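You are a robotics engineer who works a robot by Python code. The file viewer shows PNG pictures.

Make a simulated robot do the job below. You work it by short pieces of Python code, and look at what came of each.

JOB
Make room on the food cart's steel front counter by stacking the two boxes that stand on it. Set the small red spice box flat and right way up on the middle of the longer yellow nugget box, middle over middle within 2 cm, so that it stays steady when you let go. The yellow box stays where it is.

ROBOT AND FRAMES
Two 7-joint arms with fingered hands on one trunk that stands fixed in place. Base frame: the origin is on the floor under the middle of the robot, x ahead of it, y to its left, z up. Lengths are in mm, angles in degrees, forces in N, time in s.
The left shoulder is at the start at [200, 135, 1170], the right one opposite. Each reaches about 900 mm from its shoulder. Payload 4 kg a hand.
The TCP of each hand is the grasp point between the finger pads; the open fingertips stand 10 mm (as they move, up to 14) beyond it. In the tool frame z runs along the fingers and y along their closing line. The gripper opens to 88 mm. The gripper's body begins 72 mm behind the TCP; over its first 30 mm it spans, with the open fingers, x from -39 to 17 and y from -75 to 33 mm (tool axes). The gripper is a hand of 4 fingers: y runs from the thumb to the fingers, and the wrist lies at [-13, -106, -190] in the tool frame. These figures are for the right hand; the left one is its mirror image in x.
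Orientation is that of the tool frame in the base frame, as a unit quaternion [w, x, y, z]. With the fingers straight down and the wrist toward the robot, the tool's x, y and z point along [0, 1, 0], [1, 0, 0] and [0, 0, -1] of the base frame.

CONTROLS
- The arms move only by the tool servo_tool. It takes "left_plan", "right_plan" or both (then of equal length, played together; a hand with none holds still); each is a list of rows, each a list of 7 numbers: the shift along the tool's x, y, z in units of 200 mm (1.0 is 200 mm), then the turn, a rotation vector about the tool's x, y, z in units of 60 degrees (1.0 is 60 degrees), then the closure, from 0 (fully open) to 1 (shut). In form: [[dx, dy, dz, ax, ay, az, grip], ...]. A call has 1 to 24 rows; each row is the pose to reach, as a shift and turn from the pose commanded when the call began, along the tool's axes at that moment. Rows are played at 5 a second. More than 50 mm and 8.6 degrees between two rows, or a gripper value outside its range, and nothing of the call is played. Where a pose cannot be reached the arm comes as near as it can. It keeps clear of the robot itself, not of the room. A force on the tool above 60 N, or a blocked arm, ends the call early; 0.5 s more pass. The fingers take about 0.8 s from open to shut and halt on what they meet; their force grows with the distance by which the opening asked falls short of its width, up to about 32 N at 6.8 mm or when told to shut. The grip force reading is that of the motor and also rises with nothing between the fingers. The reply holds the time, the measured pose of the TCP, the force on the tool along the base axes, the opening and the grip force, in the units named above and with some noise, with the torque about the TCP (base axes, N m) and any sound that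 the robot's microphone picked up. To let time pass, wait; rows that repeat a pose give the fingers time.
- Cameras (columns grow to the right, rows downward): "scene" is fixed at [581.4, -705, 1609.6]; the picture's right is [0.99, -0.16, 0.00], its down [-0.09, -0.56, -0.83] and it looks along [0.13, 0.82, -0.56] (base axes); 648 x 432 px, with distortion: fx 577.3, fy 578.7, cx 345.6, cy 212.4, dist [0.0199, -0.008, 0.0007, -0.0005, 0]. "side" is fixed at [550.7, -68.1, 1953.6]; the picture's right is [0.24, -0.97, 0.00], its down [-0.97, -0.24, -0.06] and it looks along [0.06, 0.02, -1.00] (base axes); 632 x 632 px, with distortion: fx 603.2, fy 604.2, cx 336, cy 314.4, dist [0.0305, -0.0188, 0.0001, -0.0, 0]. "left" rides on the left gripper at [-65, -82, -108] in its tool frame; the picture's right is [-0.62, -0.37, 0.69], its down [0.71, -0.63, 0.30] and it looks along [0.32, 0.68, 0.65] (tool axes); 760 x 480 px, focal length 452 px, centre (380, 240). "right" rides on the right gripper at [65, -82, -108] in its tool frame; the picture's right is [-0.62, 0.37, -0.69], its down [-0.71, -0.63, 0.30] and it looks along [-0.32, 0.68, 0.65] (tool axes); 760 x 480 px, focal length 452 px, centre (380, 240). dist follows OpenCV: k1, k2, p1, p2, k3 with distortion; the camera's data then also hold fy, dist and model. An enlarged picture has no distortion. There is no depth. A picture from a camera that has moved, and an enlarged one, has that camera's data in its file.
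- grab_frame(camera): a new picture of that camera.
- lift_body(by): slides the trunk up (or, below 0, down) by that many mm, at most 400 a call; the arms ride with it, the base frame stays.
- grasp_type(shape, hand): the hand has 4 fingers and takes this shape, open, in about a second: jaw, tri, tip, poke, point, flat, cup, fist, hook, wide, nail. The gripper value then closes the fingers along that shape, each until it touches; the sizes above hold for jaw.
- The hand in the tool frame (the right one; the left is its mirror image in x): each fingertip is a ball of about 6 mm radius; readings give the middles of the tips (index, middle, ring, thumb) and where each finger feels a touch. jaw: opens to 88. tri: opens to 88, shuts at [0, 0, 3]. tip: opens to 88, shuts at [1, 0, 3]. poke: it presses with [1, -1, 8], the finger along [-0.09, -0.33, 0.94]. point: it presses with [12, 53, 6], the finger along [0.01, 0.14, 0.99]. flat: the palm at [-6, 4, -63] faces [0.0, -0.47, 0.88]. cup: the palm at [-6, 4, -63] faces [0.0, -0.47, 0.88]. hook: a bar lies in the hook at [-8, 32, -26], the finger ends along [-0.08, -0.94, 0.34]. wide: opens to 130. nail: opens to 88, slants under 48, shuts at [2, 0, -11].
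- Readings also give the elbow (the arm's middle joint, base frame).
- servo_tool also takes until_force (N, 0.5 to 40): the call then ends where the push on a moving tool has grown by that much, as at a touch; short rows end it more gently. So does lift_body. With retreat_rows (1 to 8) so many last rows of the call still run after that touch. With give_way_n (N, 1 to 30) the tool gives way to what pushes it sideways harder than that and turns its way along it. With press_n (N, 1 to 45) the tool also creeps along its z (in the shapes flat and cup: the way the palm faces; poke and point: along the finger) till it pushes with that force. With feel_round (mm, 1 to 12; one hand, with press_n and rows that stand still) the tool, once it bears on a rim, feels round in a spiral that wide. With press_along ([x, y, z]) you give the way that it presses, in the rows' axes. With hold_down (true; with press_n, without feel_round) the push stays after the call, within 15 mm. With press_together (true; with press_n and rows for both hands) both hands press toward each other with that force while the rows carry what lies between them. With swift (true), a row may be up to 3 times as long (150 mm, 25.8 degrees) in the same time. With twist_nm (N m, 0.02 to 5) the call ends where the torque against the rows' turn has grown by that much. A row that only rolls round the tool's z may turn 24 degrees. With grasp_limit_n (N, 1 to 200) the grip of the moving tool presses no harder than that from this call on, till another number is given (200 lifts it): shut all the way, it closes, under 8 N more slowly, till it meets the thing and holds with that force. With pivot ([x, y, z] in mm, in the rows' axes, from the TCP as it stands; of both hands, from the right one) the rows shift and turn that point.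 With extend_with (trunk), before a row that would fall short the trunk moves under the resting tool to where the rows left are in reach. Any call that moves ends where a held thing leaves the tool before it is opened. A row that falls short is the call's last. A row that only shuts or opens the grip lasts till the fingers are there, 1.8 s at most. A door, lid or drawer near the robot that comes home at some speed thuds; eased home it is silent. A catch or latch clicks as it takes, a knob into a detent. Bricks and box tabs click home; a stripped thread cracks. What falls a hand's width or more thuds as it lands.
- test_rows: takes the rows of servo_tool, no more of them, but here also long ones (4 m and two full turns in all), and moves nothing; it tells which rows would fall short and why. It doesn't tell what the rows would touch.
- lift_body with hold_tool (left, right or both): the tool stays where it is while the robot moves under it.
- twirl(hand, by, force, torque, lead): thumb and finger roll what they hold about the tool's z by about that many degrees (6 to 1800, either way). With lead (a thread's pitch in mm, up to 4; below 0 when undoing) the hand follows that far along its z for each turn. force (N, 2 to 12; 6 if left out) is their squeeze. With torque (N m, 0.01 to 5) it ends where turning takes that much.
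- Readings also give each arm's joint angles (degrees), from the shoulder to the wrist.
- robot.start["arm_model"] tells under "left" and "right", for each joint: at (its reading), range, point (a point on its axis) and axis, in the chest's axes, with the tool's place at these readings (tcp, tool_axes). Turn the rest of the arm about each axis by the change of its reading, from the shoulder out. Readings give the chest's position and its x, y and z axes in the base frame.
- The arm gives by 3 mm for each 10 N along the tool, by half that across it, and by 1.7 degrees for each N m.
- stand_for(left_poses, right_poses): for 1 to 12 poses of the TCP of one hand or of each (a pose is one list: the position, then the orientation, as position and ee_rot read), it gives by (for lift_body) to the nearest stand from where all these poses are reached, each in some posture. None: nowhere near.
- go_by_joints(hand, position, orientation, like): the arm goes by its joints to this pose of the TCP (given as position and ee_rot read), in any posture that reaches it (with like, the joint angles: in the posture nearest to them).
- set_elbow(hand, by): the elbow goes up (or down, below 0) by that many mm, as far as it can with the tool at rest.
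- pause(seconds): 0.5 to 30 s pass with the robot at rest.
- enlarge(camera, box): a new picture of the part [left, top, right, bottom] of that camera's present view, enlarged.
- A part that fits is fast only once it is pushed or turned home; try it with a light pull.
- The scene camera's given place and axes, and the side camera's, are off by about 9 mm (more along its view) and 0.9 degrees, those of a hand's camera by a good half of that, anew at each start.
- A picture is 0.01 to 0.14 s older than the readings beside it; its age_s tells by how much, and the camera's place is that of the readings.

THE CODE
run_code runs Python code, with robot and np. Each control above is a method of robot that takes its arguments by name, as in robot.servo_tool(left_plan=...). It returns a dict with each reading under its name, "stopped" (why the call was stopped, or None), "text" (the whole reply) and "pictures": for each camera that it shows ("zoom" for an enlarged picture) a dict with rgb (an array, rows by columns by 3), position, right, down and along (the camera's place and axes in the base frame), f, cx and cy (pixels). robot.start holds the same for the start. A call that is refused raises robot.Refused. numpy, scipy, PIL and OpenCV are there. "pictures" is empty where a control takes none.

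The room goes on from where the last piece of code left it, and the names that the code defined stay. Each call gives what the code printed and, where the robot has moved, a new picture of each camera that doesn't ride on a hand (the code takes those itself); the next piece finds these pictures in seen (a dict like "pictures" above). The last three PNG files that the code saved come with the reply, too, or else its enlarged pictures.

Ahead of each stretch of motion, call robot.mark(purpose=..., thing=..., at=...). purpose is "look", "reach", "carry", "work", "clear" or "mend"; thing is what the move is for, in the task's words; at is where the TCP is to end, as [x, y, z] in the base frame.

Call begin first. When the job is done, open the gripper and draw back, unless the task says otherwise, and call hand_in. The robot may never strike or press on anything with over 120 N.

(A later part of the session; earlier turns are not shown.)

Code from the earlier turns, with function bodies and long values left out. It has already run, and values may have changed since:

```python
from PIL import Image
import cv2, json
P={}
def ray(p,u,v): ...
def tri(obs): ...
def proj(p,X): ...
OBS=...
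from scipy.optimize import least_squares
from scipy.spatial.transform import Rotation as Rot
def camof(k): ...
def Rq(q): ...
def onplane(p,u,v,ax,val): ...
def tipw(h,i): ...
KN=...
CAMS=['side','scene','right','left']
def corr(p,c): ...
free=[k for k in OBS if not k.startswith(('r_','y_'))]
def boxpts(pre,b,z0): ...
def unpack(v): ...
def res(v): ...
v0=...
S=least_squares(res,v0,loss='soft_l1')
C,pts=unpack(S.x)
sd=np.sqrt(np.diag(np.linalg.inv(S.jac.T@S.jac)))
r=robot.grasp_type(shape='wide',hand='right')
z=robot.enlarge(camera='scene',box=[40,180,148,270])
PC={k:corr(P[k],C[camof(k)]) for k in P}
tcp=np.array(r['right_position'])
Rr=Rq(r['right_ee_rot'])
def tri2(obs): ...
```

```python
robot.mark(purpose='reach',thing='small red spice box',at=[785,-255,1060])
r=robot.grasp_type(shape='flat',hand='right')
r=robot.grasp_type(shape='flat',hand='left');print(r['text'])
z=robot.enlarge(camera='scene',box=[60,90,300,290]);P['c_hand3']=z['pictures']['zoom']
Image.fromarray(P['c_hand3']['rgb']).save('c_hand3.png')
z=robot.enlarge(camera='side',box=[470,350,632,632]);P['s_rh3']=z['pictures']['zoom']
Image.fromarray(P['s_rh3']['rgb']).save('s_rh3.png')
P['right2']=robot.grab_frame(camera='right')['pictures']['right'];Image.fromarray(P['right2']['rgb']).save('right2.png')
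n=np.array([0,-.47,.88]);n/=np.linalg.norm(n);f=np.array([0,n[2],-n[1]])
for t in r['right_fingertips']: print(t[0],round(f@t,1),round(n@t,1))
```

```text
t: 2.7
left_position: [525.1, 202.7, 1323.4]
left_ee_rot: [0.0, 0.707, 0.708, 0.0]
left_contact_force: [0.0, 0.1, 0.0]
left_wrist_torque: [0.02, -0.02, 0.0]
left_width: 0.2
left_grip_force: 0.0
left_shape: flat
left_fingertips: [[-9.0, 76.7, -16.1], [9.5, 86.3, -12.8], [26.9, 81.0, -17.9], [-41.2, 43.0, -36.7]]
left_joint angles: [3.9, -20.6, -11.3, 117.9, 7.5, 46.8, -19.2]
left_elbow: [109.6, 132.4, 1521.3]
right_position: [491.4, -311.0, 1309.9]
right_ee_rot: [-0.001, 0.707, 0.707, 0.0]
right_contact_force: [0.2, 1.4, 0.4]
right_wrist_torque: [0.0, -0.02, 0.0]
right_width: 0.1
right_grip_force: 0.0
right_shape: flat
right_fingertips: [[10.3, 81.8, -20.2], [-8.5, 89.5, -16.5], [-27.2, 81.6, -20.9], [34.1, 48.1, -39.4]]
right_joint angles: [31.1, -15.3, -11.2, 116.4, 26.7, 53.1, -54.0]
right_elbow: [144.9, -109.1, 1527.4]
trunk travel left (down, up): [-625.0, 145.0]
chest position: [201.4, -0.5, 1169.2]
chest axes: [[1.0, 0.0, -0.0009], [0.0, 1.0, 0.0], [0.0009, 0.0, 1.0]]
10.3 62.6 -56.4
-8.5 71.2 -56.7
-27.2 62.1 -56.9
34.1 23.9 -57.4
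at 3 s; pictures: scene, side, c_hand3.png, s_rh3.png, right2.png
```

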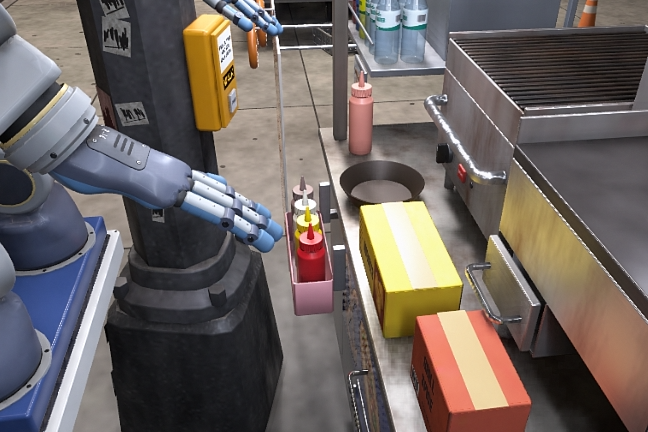

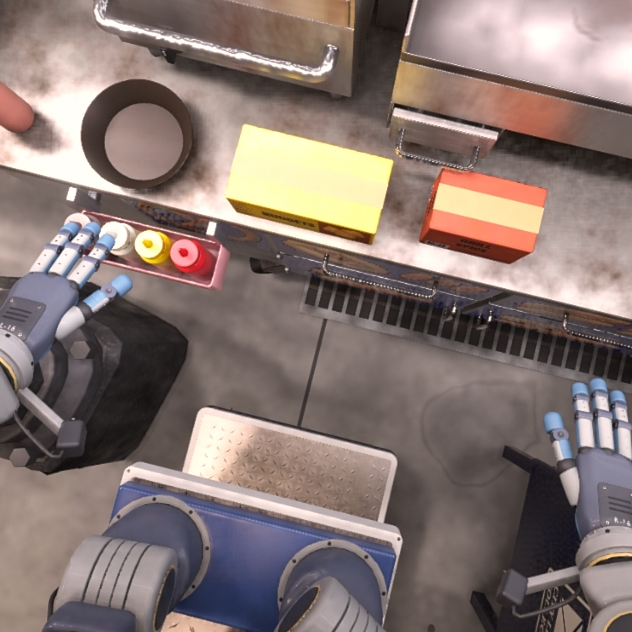

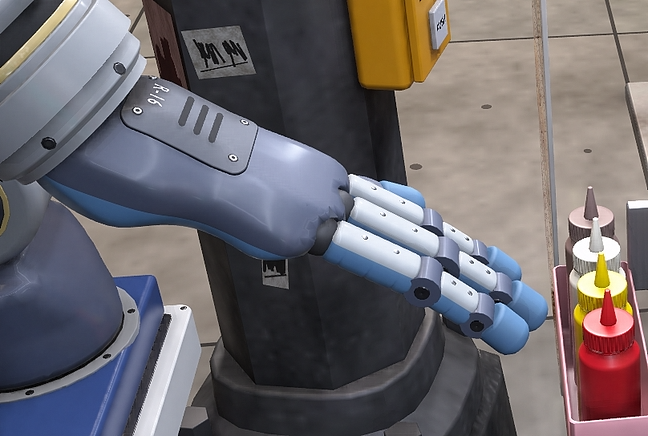

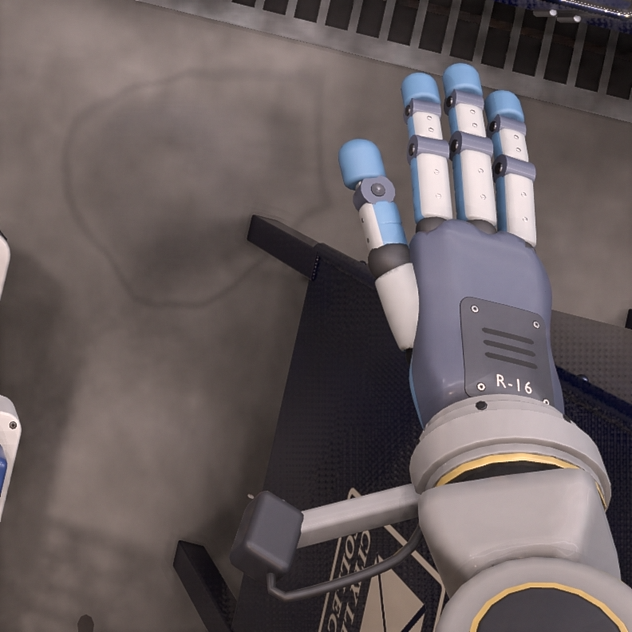

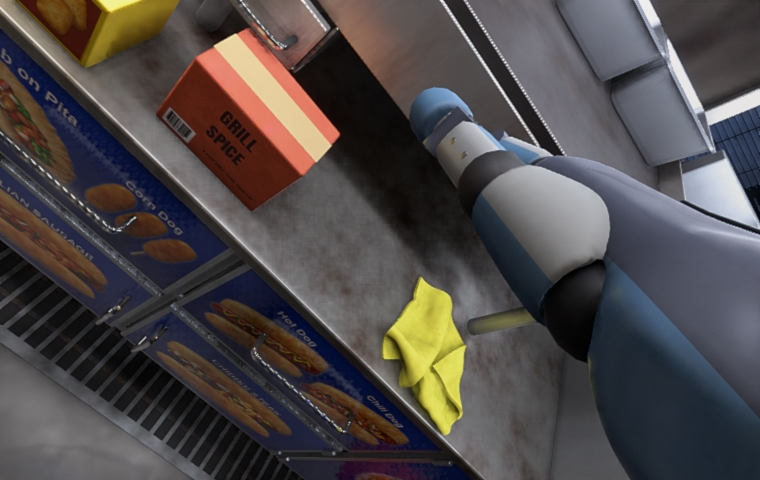

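```python
from scipy.spatial.transform import Slerp
nT=np.array([0,-.47,.8827]);nT/=np.linalg.norm(nT);fT=np.array([0,nT[2],-nT[1]])
PAD={'right':np.array([-8.5,0,0])+65.3*fT-50.7*nT,'left':np.array([8.5,0,0])+65.3*fT-50.7*nT}  # centre of three finger pads
def handR(h,phi,toe):
    s=1 if h=='right' else -1
    f0=np.array([np.cos(np.radians(phi)),0,-np.sin(np.radians(phi))]);n0=np.array([0,s,0.])
    t=np.radians(toe);fw=f0*np.cos(t)+n0*np.sin(t);nw=n0*np.cos(t)-f0*np.sin(t)
    return Rot.from_matrix(np.c_[np.cross(fw,nw),fw,nw]@np.c_[[1,0,0],fT,nT].T)
def pose(h,pad,R): return (np.array(pad,float)-R.apply(PAD[h]),R)
def rows(cur,poses,g=0):
    p0,R0=cur
    return [list(R0.inv().apply(p-p0)/200)+list(np.degrees((R0.inv()*R).as_rotvec())/60)+[g] for p,R in poses]
def meas(r,h): return (np.array(r[h+'_position']),Rq(r[h+'_ee_rot']))
def padof(h,ps): return ps[0]+ps[1].apply(PAD[h])
def bez(pts,t):
    pts=[np.array(p,float) for p in pts]
    while len(pts)>1: pts=[a+(b-a)*t for a,b in zip(pts,pts[1:])]
    return pts[0]
def steps(cur,poses):
    a=[cur]+poses
    return max(np.linalg.norm(q[0]-p[0]) for p,q in zip(a,a[1:])).round(1),round(max(np.degrees((p[1].inv()*q[1]).magnitude()) for p,q in zip(a,a[1:])),1)
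def ease(t): return .5*t+.5*(3*t*t-2*t**3)
PHI,TOE=52,3
RG={h:handR(h,PHI,TOE) for h in('left','right')}
cmd={h:meas(r,h) for h in('left','right')}
RC=np.array([814.3,-225.,1008]);YC=np.array([800.8,49.7])
def approach(N=20):
    out={}
    for h,s in(('left',1),('right',-1)):
        a=padof(h,cmd[h]);e=RC+[-35,s*(80+16),68]
        c1=a+(e-a)*[.3,.45,.15];c2=e+[-45,s*8,70]
        sl=Slerp([0,1],Rot.concatenate([cmd[h][1],RG[h]]))
        out[h]=[pose(h,bez([a,c1,c2,e],ease(i/N)),sl(ease(i/N))) for i in range(1,N+1)]
    return out
A=approach(18)
for h in A: print(h,steps(cmd[h],A[h]),A[h][-1][0])
t=robot.test_rows(left_plan=rows(cmd['left'],A['left']),right_plan=rows(cmd['right'],A['right']));print(t['text'])
# whole job, coarse
key=[(RC+[0,0,0]),(RC+[-25,0,4]),(RC+[-28,0,130]),np.array([790,-90,1140]),np.array([800,50,1135]),np.array([800,50,1106])]
K={h:A[h]+[pose(h,k+[0,s*80,0],RG[h]) for k in key] for h,s in(('left',1),('right',-1))}
t=robot.test_rows(left_plan=rows(cmd['left'],K['left']),right_plan=rows(cmd['right'],K['right']));print(t['text']);print({k:v for k,v in t.items() if k!='text'})
```

```text
left (np.float64(39.6), np.float64(6.4)) [ 744.22 -176.21 1134.71]
right (np.float64(24.5), np.float64(6.4)) [ 744.22 -273.79 1134.71]
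every row is in reach
left fingertips at the last pose, as now bent (base frame): [[789.0, -129.0, 1091.0], [780.0, -128.0, 1073.0], [762.0, -125.0, 1067.0], [789.0, -124.0, 1142.0]]
right fingertips at the last pose, as now bent (base frame): [[791.0, -326.0, 1091.0], [782.0, -326.0, 1072.0], [763.0, -327.0, 1067.0], [786.0, -329.0, 1136.0]]
every row is in reach
left fingertips at the last pose, as now bent (base frame): [[810.0, 130.0, 1121.0], [801.0, 131.0, 1103.0], [783.0, 134.0, 1097.0], [810.0, 135.0, 1172.0]]
right fingertips at the last pose, as now bent (base frame): [[812.0, -35.0, 1120.0], [802.0, -35.0, 1101.0], [783.0, -36.0, 1097.0], [807.0, -38.0, 1166.0]]
{'stopped': None, 'every row is in reach': '', 'left fingertips at the last pose, as now bent (base frame)': [[810.0, 130.0, 1121.0], [801.0, 131.0, 1103.0], [783.0, 134.0, 1097.0], [810.0, 135.0, 1172.0]], 'right fingertips at the last pose, as now bent (base frame)': [[812.0, -35.0, 1120.0], [802.0, -35.0, 1101.0], [783.0, -36.0, 1097.0], [807.0, -38.0, 1166.0]], 'pictures': {}}
at 3 s; pictures: scene, side
```

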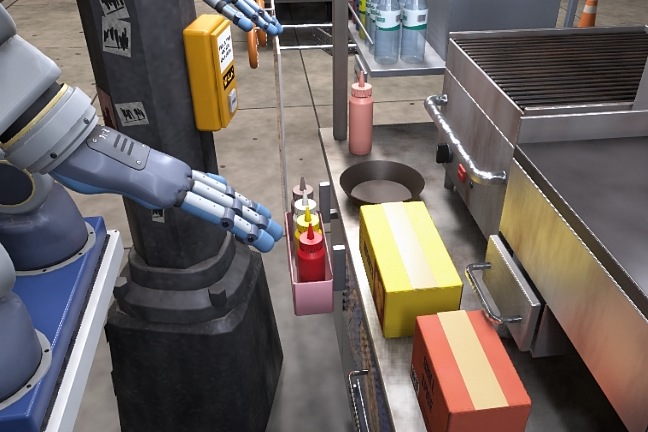

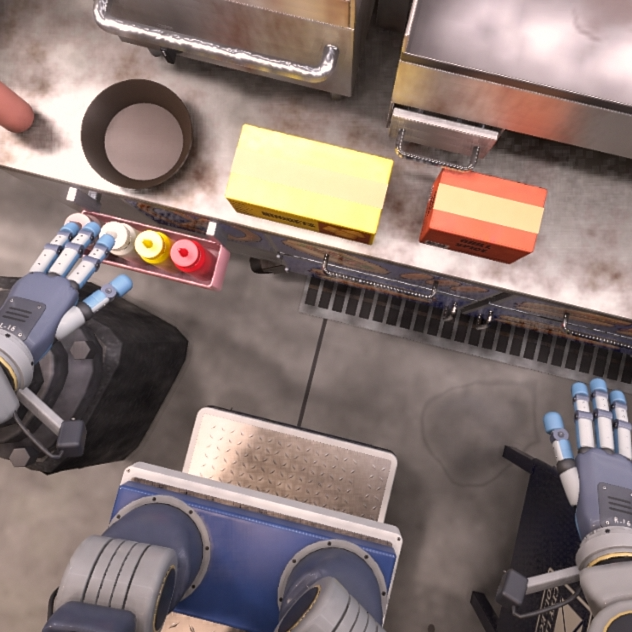

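```python
def go(PL,**kw):
    global r
    r=robot.servo_tool(**{h+'_plan':rows(cmd[h],PL[h]) for h in PL},**kw)
    for h in PL: cmd[h]=PL[h][-1] if not r['stopped'] else meas(r,h)
    print(r['text'])
    for h in PL:
        m=meas(r,h);print(h,'pad',padof(h,m),'err',m[0]-PL[h][-1][0],np.degrees((m[1]*PL[h][-1][1].inv()).as_rotvec()))
        print('  tips',[list((m[0]+m[1].apply(t)).round(1).tolist()) for t in r[h+'_fingertips']])
    return r
robot.mark(purpose='reach',thing='small red spice box',at=A['right'][-1][0].round().tolist())
go(A)
for c in ['right','left']:
    P[c+'3']=robot.grab_frame(camera=c)['pictures'][c]
    Image.fromarray(P[c+'3']['rgb']).save(c+'3.png')
```

```text
t: 7.7
left_position: [742.8, -175.8, 1135.4]
left_ee_rot: [0.273, 0.174, 0.797, -0.509]
left_contact_force: [-1.0, -0.1, -0.6]
left_wrist_torque: [0.03, -0.01, 0.0]
left_width: 0.2
left_grip_force: 0.1
left_shape: flat
left_fingertips: [[-10.0, 79.0, -18.2], [9.1, 89.1, -16.6], [27.9, 81.8, -20.2], [-34.5, 47.8, -39.3]]
left_joint angles: [-2.6, 31.7, 27.3, 105.7, 16.2, 1.5, 84.9]
left_elbow: [414.5, 109.9, 1456.4]
right_position: [743.1, -274.7, 1136.6]
right_ee_rot: [-0.509, 0.796, 0.177, 0.274]
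right_contact_force: [0.8, -0.6, -0.3]
right_wrist_torque: [-0.02, -0.02, 0.0]
right_width: 0.1
right_grip_force: 0.1
right_shape: flat
right_fingertips: [[10.3, 81.8, -20.2], [-8.5, 89.5, -16.5], [-27.2, 81.6, -20.9], [34.1, 48.1, -39.4]]
right_joint angles: [30.2, 34.2, -3.0, 96.3, 62.0, 53.7, 6.5]
right_elbow: [400.8, -253.8, 1447.3]
left joints allow a turn about the tool's z of: [350.0, -150.0]
right joints allow a turn about the tool's z of: [90.0, -180.0]
trunk travel left (down, up): [-625.0, 145.0]
chest position: [202.1, -0.5, 1170.2]
chest axes: [[1.0, 0.0, -0.0016], [0.0, 1.0, 0.0004], [0.0016, -0.0004, 1.0]]
left pad [ 777.73 -128.77 1076.45] err [-1.42  0.41  0.69] [-0.14  0.2  -0.07]
  tips [[789.9, -126.0, 1090.9], [780.8, -123.3, 1071.5], [761.0, -123.1, 1066.4], [786.5, -120.0, 1135.3]]
right pad [ 778.53 -321.6  1077.85] err [-1.12 -0.91  1.89] [ 0.12 -0.09  0.3 ]
  tips [[791.9, -327.3, 1091.2], [782.4, -327.2, 1072.9], [762.1, -327.9, 1068.5], [786.8, -330.5, 1136.3]]
at 8 s; pictures: scene, side, right3.png, left3.png
```

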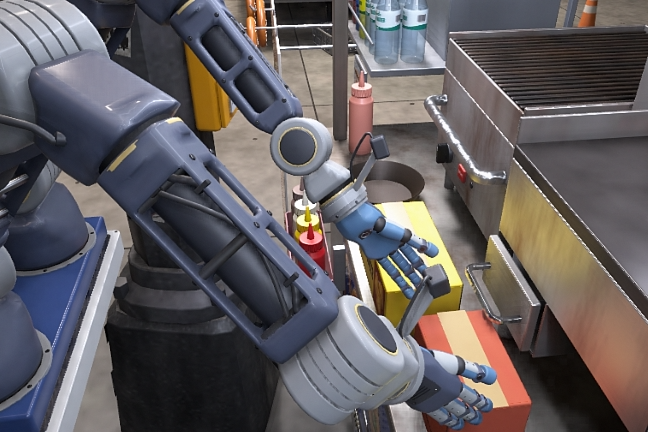

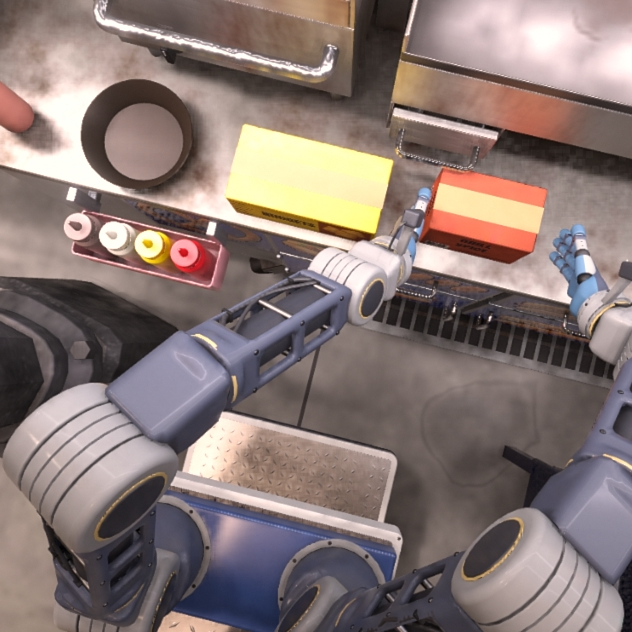

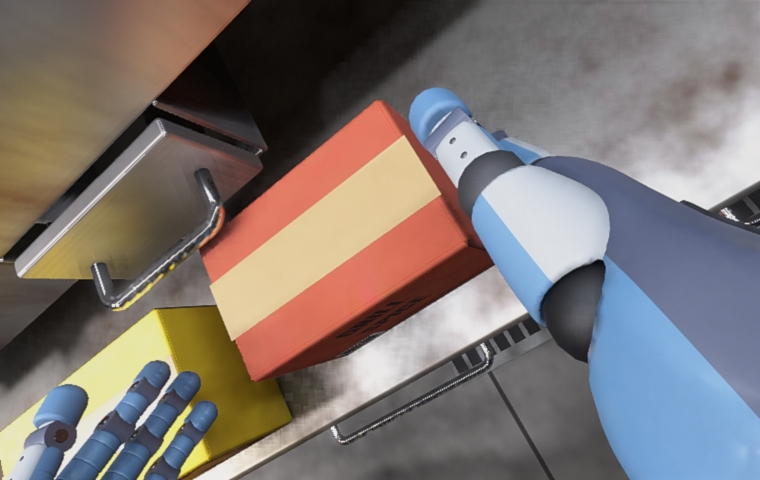

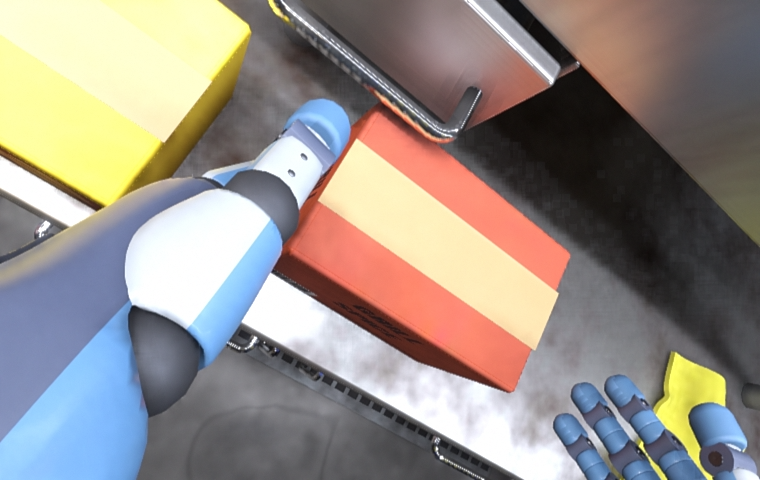

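```python
add={'right3':{'r_top_fr':(378,100),'r_top_nr':(469,244),'r_top_nl':(254,381),'r_tape_fr':(404,136),'r_tape_nr':(441,195),'r_tape_fl':(210,285),'r_tape_nl':(232,341),'y_top_fr':(156,309),'y_bot_nr':(292,421),'dr_top_r':(165,131),'dr_top_l':(20,277),'han_base_r':(203,174),'han_base_l':(99,267)},
     'left3':{'r_top_fr':(570,256),'r_top_nr':(514,392),'r_top_nl':(284,249),'r_tape_fr':(558,293),'r_tape_nr':(535,350),'r_tape_fl':(357,139),'r_tape_nl':(319,200),'y_top_fr':(251,28),'y_tape_fr':(212,81),'y_tape_nr':(165,142),'dr_top_r':(552,84),'han_base_r':(473,93)}}
for pk,d in add.items():
    for k,uv in d.items(): OBS[k][pk]=uv
def tw(r,h,i): m=meas(r,h);return m[0]+m[1].apply(r[h+'_fingertips'][i])
KN+=[('right3',(155,374),tw(r,'left',0)),('right3',(187,384),tw(r,'left',1)),('right3',(205,413),tw(r,'left',2)),
     ('left3',(619,388),tw(r,'right',0)),('left3',(585,395),tw(r,'right',1)),('left3',(566,426),tw(r,'right',2))]
def corr(p,c):
    B=np.c_[p['right'],p['down'],p['along']]
    R=Rot.from_rotvec(B@np.radians(c[3:]));q=dict(p)
    q['position']=p['position']+B@c[:3]
    for a in('right','down','along'): q[a]=R.apply(p[a])
    return q
v0=S.x.copy();v0[:24]=0
S=least_squares(res,v0,loss='soft_l1');C,pts=unpack(S.x)
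sd=np.sqrt(np.diag(np.linalg.inv(S.jac.T@S.jac)))
print(C);print('z0',S.x[24],sd[24]);print('red',S.x[25:32],sd[25:32]);print('yel',S.x[32:39],sd[32:39])
for k in free: print(k,pts[k])
print(np.sqrt(np.mean(res(S.x)**2)),np.abs(res(S.x)).max())
PC={k:corr(P[k],C[camof(k)]) for k in P}
for pk,uv,w in KN: print(pk,proj(PC[pk],w)-uv)
print('handle bar front',onplane(PC['s_han'],250,415,2,pts['han_base_r'][2]),onplane(PC['left3'],380,92,2,pts['han_base_r'][2]))
```

```text
{'side': array([-6.68,  0.34, 14.09,  0.08, -0.29,  0.17]), 'scene': array([-0.35,  4.89,  7.99,  0.64, -0.36, -0.76]), 'right': array([ 3.56,  1.49, -0.88, -0.13, -0.63,  0.1 ]), 'left': array([ 2.29, -5.18,  5.43, -0.19, -0.43, -0.62])}
z0 931.7498557412788 1.5529160331985217
red [ 812.48 -224.79    0.21  158.28   97.65  119.17   39.69] [1.14 0.71 0.18 0.55 0.65 1.1  0.48]
yel [798.23  47.58   0.04 237.44 118.93  97.91  39.77] [1.34 0.97 0.19 0.7  0.73 1.08 0.77]
han_base_r [ 892.42 -184.77 1064.52]
han_base_l [ 892.7   -71.96 1064.26]
han_bend_r [ 859.41 -182.25 1065.05]
dr_top_r [ 893.99 -204.08 1105.35]
dr_top_l [ 893.03  -54.64 1105.53]
gr_top_l [ 909.49  -48.19 1228.58]
gr_bot_l [ 909.13  -48.98 1111.01]
0.7452421117455282 4.603528875710026
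s_rh [-3.54  5.09]
s_rh [-0.34 -4.12]
s_lh [-9.67  2.69]
s_lh [-2.03 -9.88]
c_hand [-5.94  2.16]
c_hand [4.63 2.58]
right3 [ 3.22 -4.09]
right3 [ 1.65 -3.36]
right3 [ 1.55 -2.44]
left3 [-2.18 -5.48]
left3 [-2.2 -3.7]
left3 [-1.13 -2.51]
handle bar front [ 851.2  -129.17 1064.52] [ 853.98 -140.74 1064.52]
at 8 s; pictures: none, as the robot has not moved
```

```python
RC=np.array([812.5,-224.8,1012]);YC=np.array([798.2,47.6])
SG={'left':1,'right':-1}
D={}
for h,s in SG.items():
    a=padof(h,cmd[h]);e=RC+[0,s*(79.2+4.5),0]
    D[h]=[pose(h,bez([a,a+[14,0,-28],e+[-4,s*9,10],e],ease(i/6)),RG[h]) for i in range(1,7)]
robot.mark(purpose='reach',thing='small red spice box',at=D['right'][-1][0].round().tolist())
go(D)
print('-----')
if not r['stopped'] and max(np.linalg.norm(r[h+'_contact_force']) for h in SG)<5:
    piv=cmd['right'][1].inv().apply(RC-cmd['right'][0]).tolist()
    go({h:[cmd[h]]*5 for h in SG},press_n=14,press_together=True,pivot=piv)
for c in ['right','left']:
    P[c+'4']=robot.grab_frame(camera=c)['pictures'][c]
    Image.fromarray(P[c+'4']['rgb']).save(c+'4.png')
```

```text
t: 9.3
left_position: [775.6, -187.8, 1070.0]
left_ee_rot: [0.273, 0.174, 0.797, -0.509]
left_contact_force: [-0.3, -0.2, -0.6]
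left_wrist_torque: [0.01, 0.01, -0.01]
left_width: 0.2
left_grip_force: 0.1
left_shape: flat
left_fingertips: [[-9.8, 80.4, -20.5], [9.1, 89.1, -16.6], [27.9, 81.8, -20.2], [-34.5, 47.8, -39.3]]
left_joint angles: [-4.5, 42.8, 26.2, 99.6, 15.0, -3.0, 82.2]
left_elbow: [468.0, 99.3, 1410.5]
right_position: [775.6, -261.2, 1071.4]
right_ee_rot: [-0.509, 0.796, 0.177, 0.274]
right_contact_force: [-0.1, 0.3, -0.4]
right_wrist_torque: [0.01, -0.01, -0.01]
right_width: 0.1
right_grip_force: 0.1
right_shape: flat
right_fingertips: [[10.3, 81.8, -20.2], [-8.5, 89.5, -16.5], [-27.2, 81.6, -20.9], [34.1, 48.1, -39.4]]
right_joint angles: [28.9, 43.1, -0.4, 93.0, 66.1, 48.1, 2.2]
right_elbow: [439.8, -266.1, 1407.0]
left joints allow a turn about the tool's z of: [350.0, -150.0]
right joints allow a turn about the tool's z of: [90.0, -160.0]
trunk travel left (down, up): [-625.0, 145.0]
chest position: [202.2, -0.5, 1170.2]
chest axes: [[1.0, 0.0, -0.0017], [0.0, 1.0, 0.0004], [0.0017, -0.0004, 1.0]]
left pad [ 810.53 -140.77 1011.05] err [-1.82  0.51 -0.71] [-0.14  0.2  -0.07]
  tips [[822.7, -135.4, 1025.2], [813.6, -135.3, 1006.1], [793.8, -135.1, 1001.0], [819.3, -132.0, 1069.9]]
right pad [ 811.03 -308.1  1012.65] err [-1.82  0.09  0.69] [ 0.12 -0.09  0.3 ]
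  tips [[824.4, -313.8, 1026.0], [814.9, -313.7, 1007.7], [794.6, -314.4, 1003.3], [819.3, -317.0, 1071.1]]
-----
t: 10.8
left_position: [777.4, -198.5, 1069.4]
left_ee_rot: [0.275, 0.169, 0.804, -0.5]
left_contact_force: [-0.5, 11.1, -1.0]
left_mean force: [-0.54, 6.37, 0.34]
left_wrist_torque: [0.59, 0.04, 0.35]
left_width: 0.2
left_grip_force: 0.0
left_shape: flat
left_fingertips: [[-10.7, 81.8, -24.0], [8.1, 92.1, -18.4], [28.4, 84.3, -22.8], [-34.5, 47.8, -39.3]]
left_touch: [[-8.9, 81.0, -19.9], [8.4, 90.5, -16.2], [28.2, 82.3, -18.6], -]
left_joint angles: [-10.0, 42.3, 21.0, 98.0, 17.4, -2.1, 83.5]
left_elbow: [464.3, 76.4, 1410.6]
right_position: [776.1, -249.8, 1070.8]
right_ee_rot: [-0.497, 0.803, 0.173, 0.278]
right_contact_force: [0.7, -9.5, -0.9]
right_mean force: [0.3, -5.3, -0.15]
right_wrist_torque: [-0.55, 0.04, -0.35]
right_width: 0.1
right_grip_force: 0.0
right_shape: flat
right_fingertips: [[9.7, 82.9, -22.9], [-8.8, 89.9, -18.5], [-27.9, 83.7, -23.6], [34.1, 48.1, -39.4]]
right_touch: [[10.0, 81.6, -20.0], [-9.4, 90.2, -15.9], [-28.3, 83.6, -18.9], -]
right_joint angles: [27.6, 41.5, 0.0, 95.5, 67.4, 45.0, 1.7]
right_elbow: [436.4, -256.7, 1415.3]
left joints allow a turn about the tool's z of: [360.0, -140.0]
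right joints allow a turn about the tool's z of: [90.0, -170.0]
trunk travel left (down, up): [-625.0, 145.0]
chest position: [202.3, -0.5, 1170.1]
chest axes: [[1.0, 0.0, -0.0018], [0.0, 1.0, 0.0004], [0.0018, -0.0004, 1.0]]
left pad [ 811.35 -149.82 1011.23] err [ -0.02 -10.19  -1.31] [0.89 0.35 0.93]
  tips [[824.0, -140.7, 1026.2], [816.3, -141.2, 1005.4], [794.8, -140.8, 1000.1], [820.1, -142.0, 1070.2]]
right pad [ 810.75 -298.7  1013.23] err [-1.32 11.49  0.09] [-1.18 -0.25 -0.81]
  tips [[823.4, -307.2, 1026.6], [814.0, -306.4, 1008.7], [794.1, -308.3, 1003.0], [818.7, -306.5, 1071.9]]
at 11 s; pictures: scene, side, right4.png, left4.png
```

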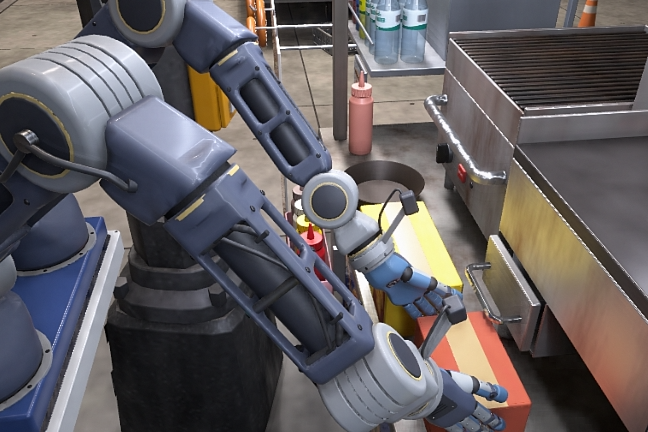

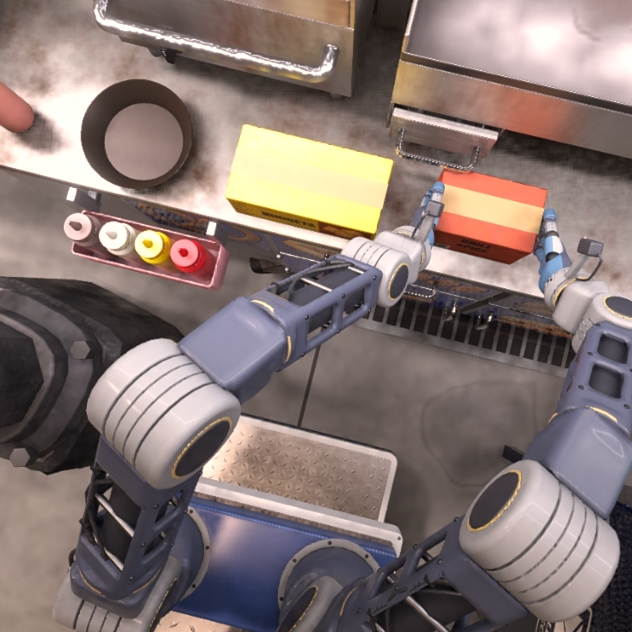

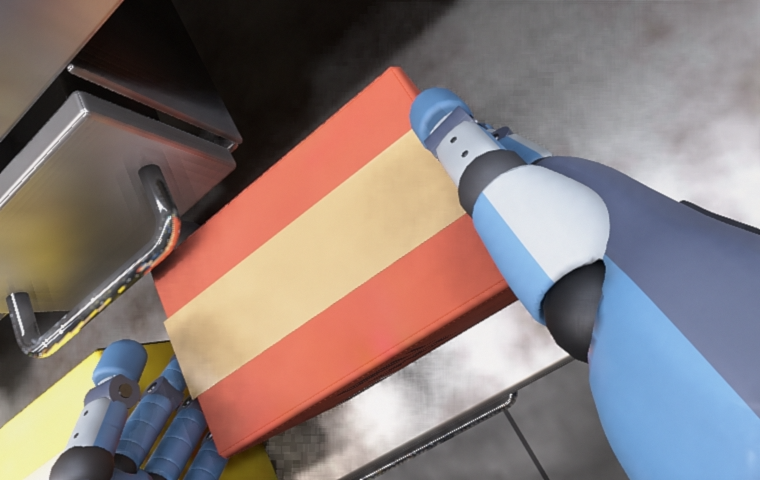

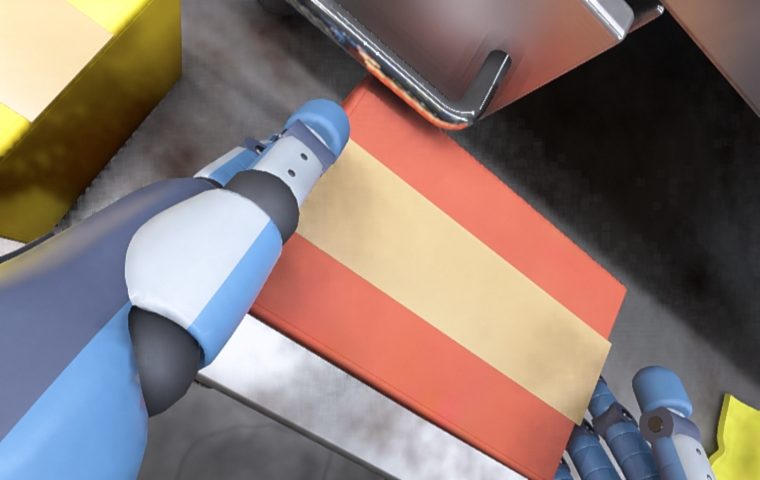

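```python
off=np.zeros(3)
def carry(path,**kw):
    global r,off
    pl={h+'_plan':[list(RG[h].inv().apply(np.array(p,float)-off)/200)+[0,0,0,0] for p in path] for h in SG}
    mid=(padof('left',meas(r,'left'))+padof('right',meas(r,'right')))/2
    piv=RG['right'].inv().apply(mid-np.array(r['right_position'])).tolist()
    r=robot.servo_tool(**pl,press_n=14,press_together=True,pivot=piv,**kw)
    off=np.array(path[-1],float);print(r['text'])
    for h in SG:
        m=meas(r,h);print(h,'pad',padof(h,m),'tips',[(m[0]+m[1].apply(t)).round(1).tolist() for t in r[h+'_fingertips']])
def snap(n):
    for c in ['right','left']:
        P[c+n]=robot.grab_frame(camera=c)['pictures'][c]
        Image.fromarray(P[c+n]['rgb']).save(c+n+'.png')
r4=r
robot.mark(purpose='carry',thing='small red spice box',at=[762,22,1169])
carry([(-1,0,2),(-7,0,4),(-16,0,5),(-23,0,9),(-25,0,19),(-25,0,30)])
snap('5')
```

```text
t: 12.6
left_position: [753.2, -198.4, 1098.6]
left_ee_rot: [0.276, 0.167, 0.807, -0.496]
left_contact_force: [0.5, 14.8, -3.6]
left_wrist_torque: [0.74, 0.09, 0.51]
left_width: 0.2
left_grip_force: 0.1
left_shape: flat
left_fingertips: [[-10.1, 80.8, -20.7], [9.2, 89.3, -15.6], [27.1, 81.7, -19.7], [-34.5, 47.8, -39.3]]
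left_touch: [[-10.3, 79.2, -16.8], [9.7, 86.9, -13.1], [27.1, 79.9, -17.4], -]
left_joint angles: [-12.0, 36.1, 19.1, 102.7, 19.7, -1.1, 84.5]
left_elbow: [435.0, 71.8, 1441.9]
right_position: [751.2, -251.5, 1102.1]
right_ee_rot: [-0.491, 0.808, 0.169, 0.278]
right_contact_force: [-0.4, -15.3, -2.3]
right_wrist_torque: [-0.79, 0.06, -0.54]
right_width: 0.1
right_grip_force: 0.1
right_shape: flat
right_fingertips: [[10.4, 81.2, -21.2], [-8.8, 90.1, -16.7], [-26.9, 82.2, -19.8], [34.1, 48.1, -39.4]]
right_touch: [[9.8, 79.5, -17.3], [-9.3, 87.5, -12.6], [-27.3, 81.0, -15.8], -]
right_joint angles: [28.4, 35.5, -0.8, 100.5, 66.1, 45.6, 2.7]
right_elbow: [409.3, -248.6, 1440.9]
left joints allow a turn about the tool's z of: [350.0, -150.0]
right joints allow a turn about the tool's z of: [100.0, -190.0]
trunk travel left (down, up): [-625.0, 145.0]
chest position: [202.3, -0.6, 1170.1]
chest axes: [[1.0, 0.0, -0.0018], [0.0, 1.0, 0.0004], [0.0018, -0.0004, 1.0]]
left pad [ 786.74 -149.   1040.79] tips [[799.3, -143.3, 1055.0], [790.0, -144.1, 1035.4], [770.6, -143.9, 1031.3], [795.5, -141.6, 1099.9]]
right pad [ 785.01 -301.51 1044.98] tips [[797.7, -307.7, 1059.4], [788.7, -307.8, 1039.7], [769.3, -306.9, 1035.2], [793.2, -308.6, 1103.7]]
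at 13 s; pictures: scene, side, right5.png, left5.png
```

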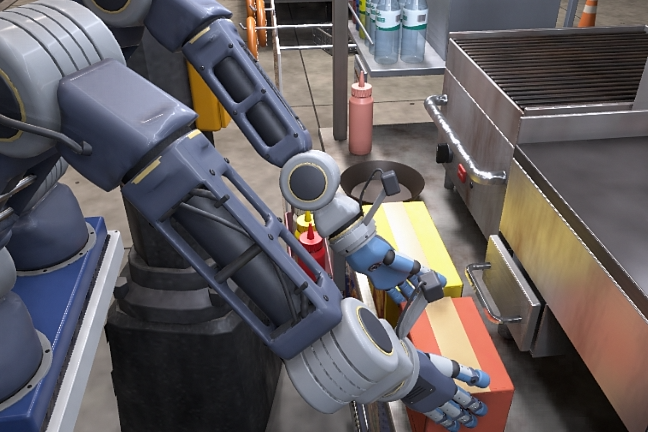

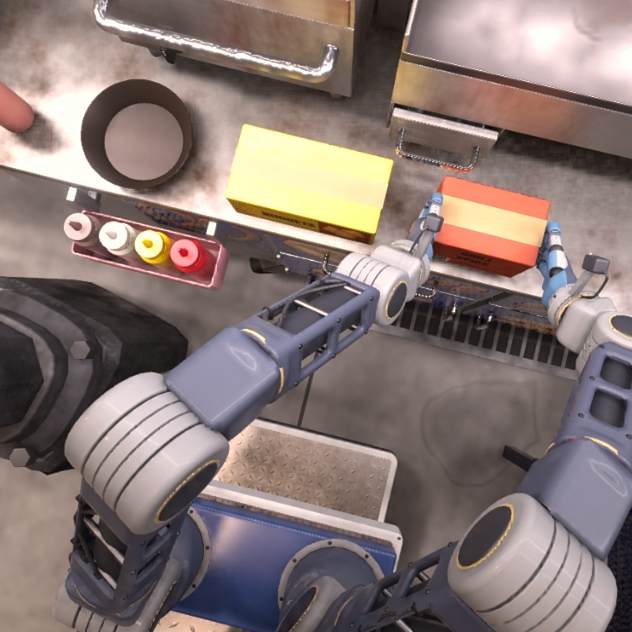

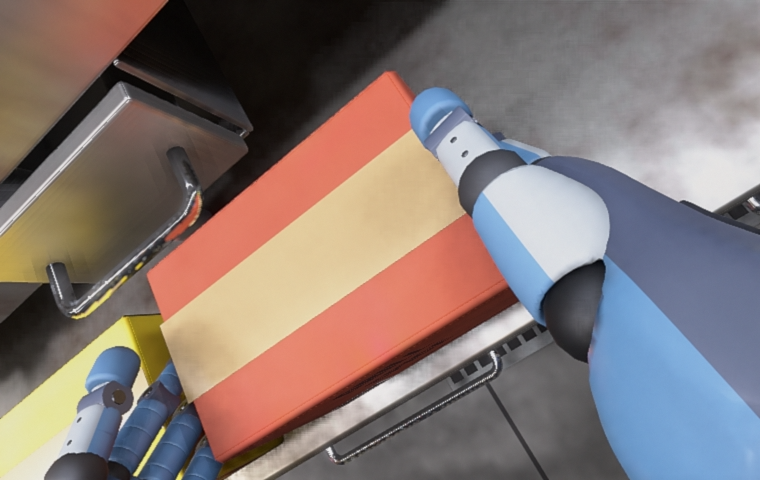

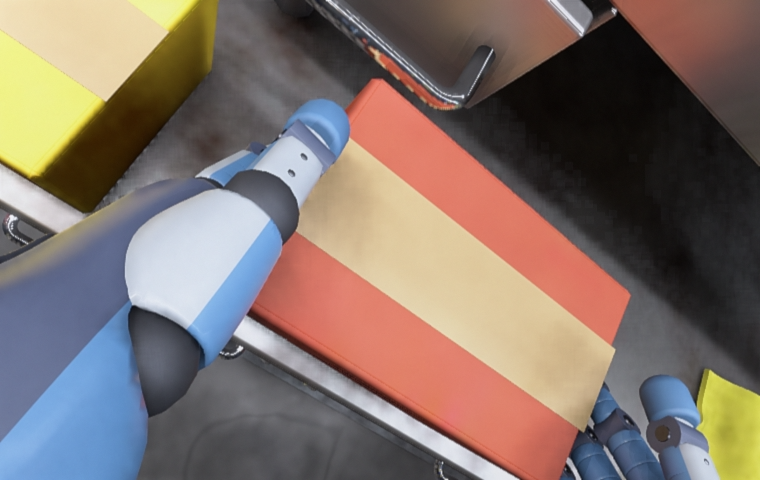

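```python
r5=r
path=[(-25,1,48),(-25,6,76),(-25,18,102),(-25,40,120),(-25,70,128),(-24,105,130),(-23,142,130),(-22,179,129),(-20,213,127),(-18,241,124),(-16,260,120),(-14.5,270,115),(-14.3,272.6,111)]
carry(path)
snap('6')
z=robot.enlarge(camera='side',box=[210,90,420,300]);P['s_6']=z['pictures']['zoom'];Image.fromarray(P['s_6']['rgb']).save('s6.png')
z=robot.enlarge(camera='scene',box=[320,130,530,350]);P['c_6']=z['pictures']['zoom']
```

```text
t: 15.7
left_position: [763.2, 81.7, 1181.1]
left_ee_rot: [0.273, 0.175, 0.799, -0.507]
left_contact_force: [-0.1, 1.2, 1.1]
left_wrist_torque: [0.06, -0.04, 0.06]
left_width: 0.2
left_grip_force: 0.1
left_shape: flat
left_fingertips: [[-9.0, 80.9, -19.9], [8.6, 86.0, -13.2], [27.1, 81.7, -19.7], [-34.5, 47.8, -39.3]]
left_touch: [-, [8.2, 84.0, -8.1], -, -]
left_joint angles: [45.3, 30.6, 47.8, 105.8, 28.9, 22.5, 47.8]
left_elbow: [366.4, 262.5, 1466.8]
right_position: [762.5, 13.7, 1183.2]
right_ee_rot: [-0.501, 0.801, 0.176, 0.277]
right_contact_force: [0.4, -4.8, 2.0]
right_wrist_torque: [-0.34, -0.05, -0.16]
right_width: 80.4
right_grip_force: 0.1
right_shape: flat
right_fingertips: [[10.3, 80.7, -19.2], [-6.7, 87.5, -15.1], [-27.9, 81.6, -20.1], [34.1, 48.1, -39.4]]
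right_touch: [[10.6, 77.5, -15.1], [-8.6, 86.0, -11.9], -, -]
right_joint angles: [2.5, 22.2, 6.9, 107.2, 64.1, 25.3, 29.6]
right_elbow: [370.6, -140.4, 1487.6]
left joints allow a turn about the tool's z of: [260.0, -140.0]
right joints allow a turn about the tool's z of: [150.0, 0.0]
trunk travel left (down, up): [-625.0, 145.0]
chest position: [201.9, -0.1, 1170.3]
chest axes: [[1.0, 0.0001, -0.0015], [-0.0001, 1.0, 0.0], [0.0015, 0.0, 1.0]]
left pad [ 798.16  129.08 1122.44] tips [[810.2, 134.1, 1135.6], [800.8, 130.2, 1118.9], [782.1, 134.3, 1112.8], [806.9, 137.5, 1181.4]]
right pad [ 797.64  -34.53 1125.35] tips [[810.6, -38.7, 1139.3], [802.1, -38.1, 1122.6], [780.9, -40.1, 1115.3], [805.6, -42.6, 1184.0]]
at 16 s; pictures: scene, side, right6.png, left6.png, s6.png
```

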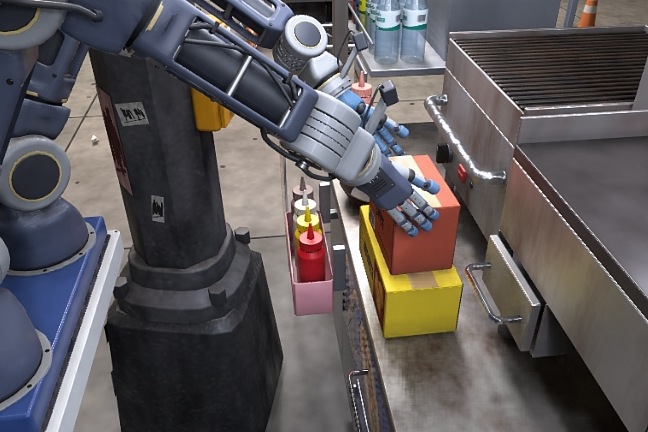

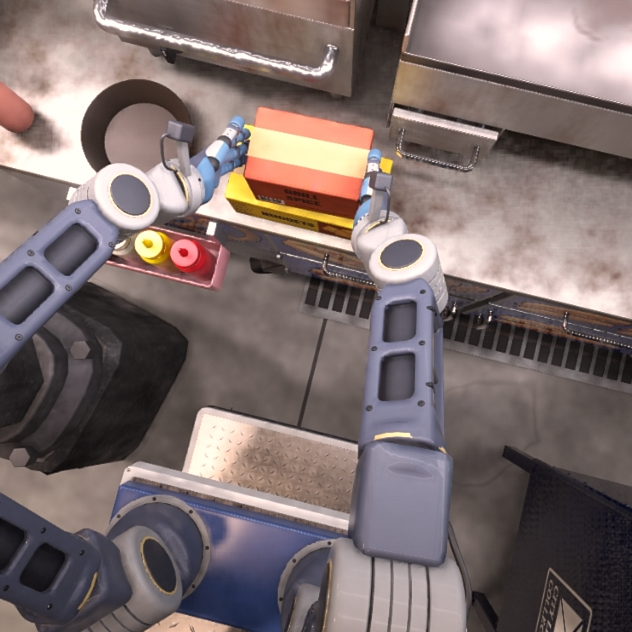

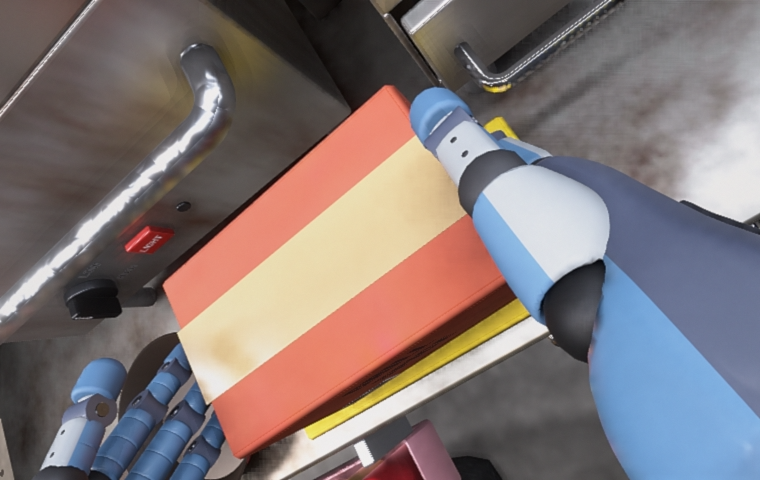

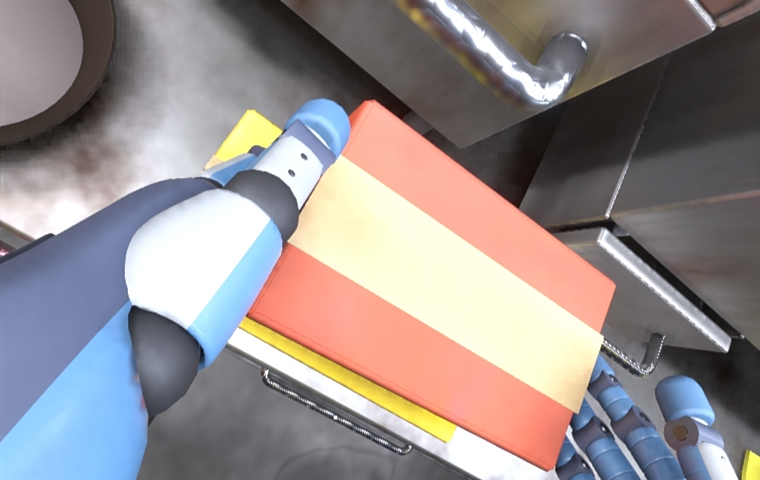

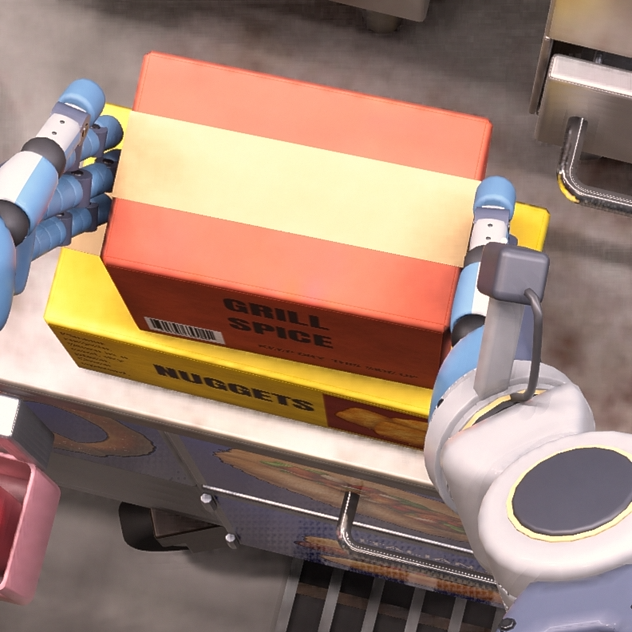

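```python
r6=r
Image.fromarray(P['c_6']['rgb']).save('c6.png')
z=robot.enlarge(camera='scene',box=[360,225,480,345]);P['c_6b']=z['pictures']['zoom'];Image.fromarray(P['c_6b']['rgb']).save('c6b.png')
def fitbox(obs,pre,x0,dims):
    PCk={k:corr(P[k],C[camof(k)]) for k in obs}
    loc=boxpts(pre,[0,0,0,*dims],0)
    def rs(v):
        R=Rot.from_rotvec(np.radians(v[3:]))
        return np.concatenate([proj(PCk[pk],R.apply(loc[k])+v[:3])-uv for pk,d in obs.items() for k,uv in d.items()])
    s=least_squares(rs,np.r_[x0,0,0,0],loss='soft_l1',f_scale=2);return s.x,np.sqrt(np.mean(rs(s.x)**2))
o6={'s_6':{'r_top_fl':(147,52),'r_top_fr':(491,119),'r_top_nl':(103,256),'r_top_nr':(448,329),'r_bot_nl':(139,329),'r_tape_fl':(132,111),'r_tape_nl':(113,197)},
    'right6':{'r_top_fr':(390,85),'r_top_fl':(163,284),'r_top_nl':(238,459),'r_tape_fl':(177,333),'r_tape_nl':(208,405)},
    'left6':{'r_top_fl':(370,99),'r_top_fr':(617,285),'r_top_nr':(549,472),'r_tape_fr':(604,336),'r_tape_nr':(578,414)}}
print('red',fitbox(o6,'r',[798,48,1030],S.x[28:32]))
print('yellow',S.x[32:39],'top',S.x[24]+S.x[37])
```

```text
red (array([ 799.21,   42.57, 1029.81,   -0.15,    0.07,    2.63]), np.float64(2.0916608177113254))
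yellow [798.23  47.58   0.04 237.44 118.93  97.91  39.77] top 1029.659941670085
at 16 s; pictures: c6.png, c6b.png
```

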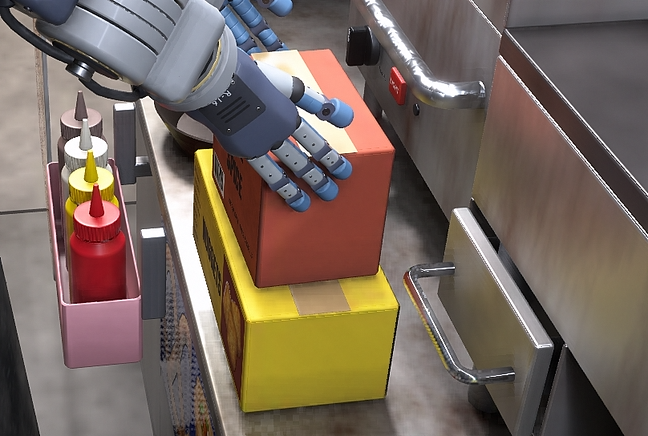

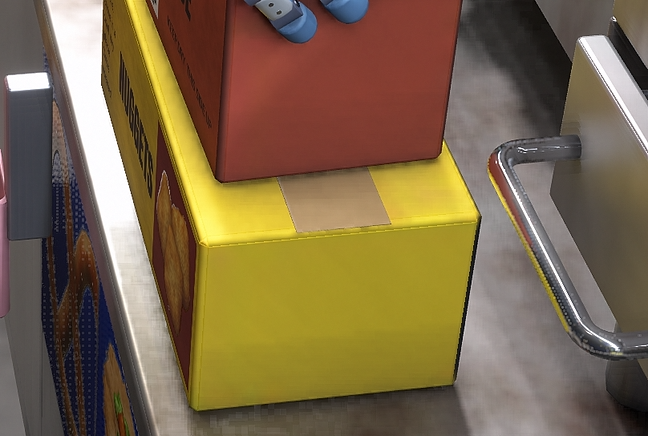

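```python
L={}
for h,s in SG.items():
    cmd[h]=(np.array(r[h+'_position']),RG[h])
    p0=cmd[h][0]
    L[h]=[(p0+bez([[0,0,0],[0,s*38,0],[-35,s*42,55],[-140,s*50,95]],ease(i/9)),RG[h]) for i in range(1,10)]
print([(p-cmd['right'][0]).round() for p,_ in L['right']])
t=robot.test_rows(left_plan=rows(cmd['left'],L['left']),right_plan=rows(cmd['right'],L['right']));print(t['text'])
if 'every row is in reach' in t['text']:
    robot.mark(purpose='clear',thing='small red spice box',at=L['right'][-1][0].round().tolist())
    go(L)
    snap('7')
    z=robot.enlarge(camera='side',box=[210,100,410,270]);P['s_7']=z['pictures']['zoom'];Image.fromarray(P['s_7']['rgb']).save('s7.png')
    z=robot.enlarge(camera='scene',box=[320,130,530,350]);P['c_7']=z['pictures']['zoom'];Image.fromarray(P['c_7']['rgb']).save('c7.png')
```

```text
[array([-1., -8.,  1.]), array([ -3., -17.,   5.]), array([-10., -26.,  13.]), array([-22., -33.,  25.]), array([-40., -39.,  41.]), array([-64., -43.,  57.]), array([-91., -46.,  73.]), array([-118.,  -48.,   86.]), array([-140.,  -50.,   95.])]
every row is in reach
left fingertips at the last pose, as now bent (base frame): [[669.0, 183.0, 1232.0], [661.0, 179.0, 1215.0], [642.0, 184.0, 1209.0], [665.0, 186.0, 1278.0]]
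right fingertips at the last pose, as now bent (base frame): [[669.0, -86.0, 1233.0], [661.0, -85.0, 1215.0], [640.0, -87.0, 1208.0], [664.0, -89.0, 1278.0]]
t: 18.0
left_position: [623.0, 130.0, 1277.1]
left_ee_rot: [0.275, 0.174, 0.797, -0.509]
left_contact_force: [1.1, 0.4, 0.3]
left_wrist_torque: [0.03, 0.0, -0.01]
left_width: 0.2
left_grip_force: 0.0
left_shape: flat
left_fingertips: [[-9.0, 80.9, -19.9], [9.5, 88.8, -17.5], [27.1, 81.7, -19.7], [-34.5, 47.8, -39.3]]
left_joint angles: [84.6, -2.5, 61.0, 120.0, 57.0, 53.5, 24.3]
left_elbow: [230.4, 134.8, 1532.0]
right_position: [622.2, -33.0, 1278.1]
right_ee_rot: [-0.508, 0.797, 0.176, 0.276]
right_contact_force: [0.5, 0.1, 0.6]
right_wrist_torque: [0.01, -0.03, -0.02]
right_width: 0.1
right_grip_force: 0.0
right_shape: flat
right_fingertips: [[10.2, 81.4, -20.8], [-9.2, 88.6, -15.9], [-27.9, 81.6, -20.1], [34.1, 48.1, -39.4]]
right_joint angles: [7.6, -5.0, 2.6, 123.8, 54.9, 39.2, 37.8]
right_elbow: [206.2, -133.0, 1532.2]
left joints allow a turn about the tool's z of: [290.0, -150.0]
right joints allow a turn about the tool's z of: [160.0, -180.0]
trunk travel left (down, up): [-625.0, 145.0]
chest position: [201.6, 0.0, 1170.3]
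chest axes: [[1.0, 0.0001, -0.0011], [-0.0001, 1.0, 0.0], [0.0011, 0.0, 1.0]]
left pad [ 658.02  177.06 1218.23] err [-0.2 -1.7  1. ] [-0.18  0.02  0.05]
  tips [[670.0, 182.2, 1231.3], [660.4, 183.3, 1213.5], [642.0, 182.2, 1208.5], [666.6, 185.9, 1277.1]]
right pad [ 657.53  -80.14 1219.48] err [-0.3  3.3 -0.1] [ 0.04 -0.21  0.04]
  tips [[670.4, -86.2, 1233.3], [660.5, -84.8, 1214.6], [640.8, -85.7, 1209.4], [665.7, -89.0, 1278.0]]
at 18 s; pictures: scene, side, left7.png, s7.png, c7.png
```

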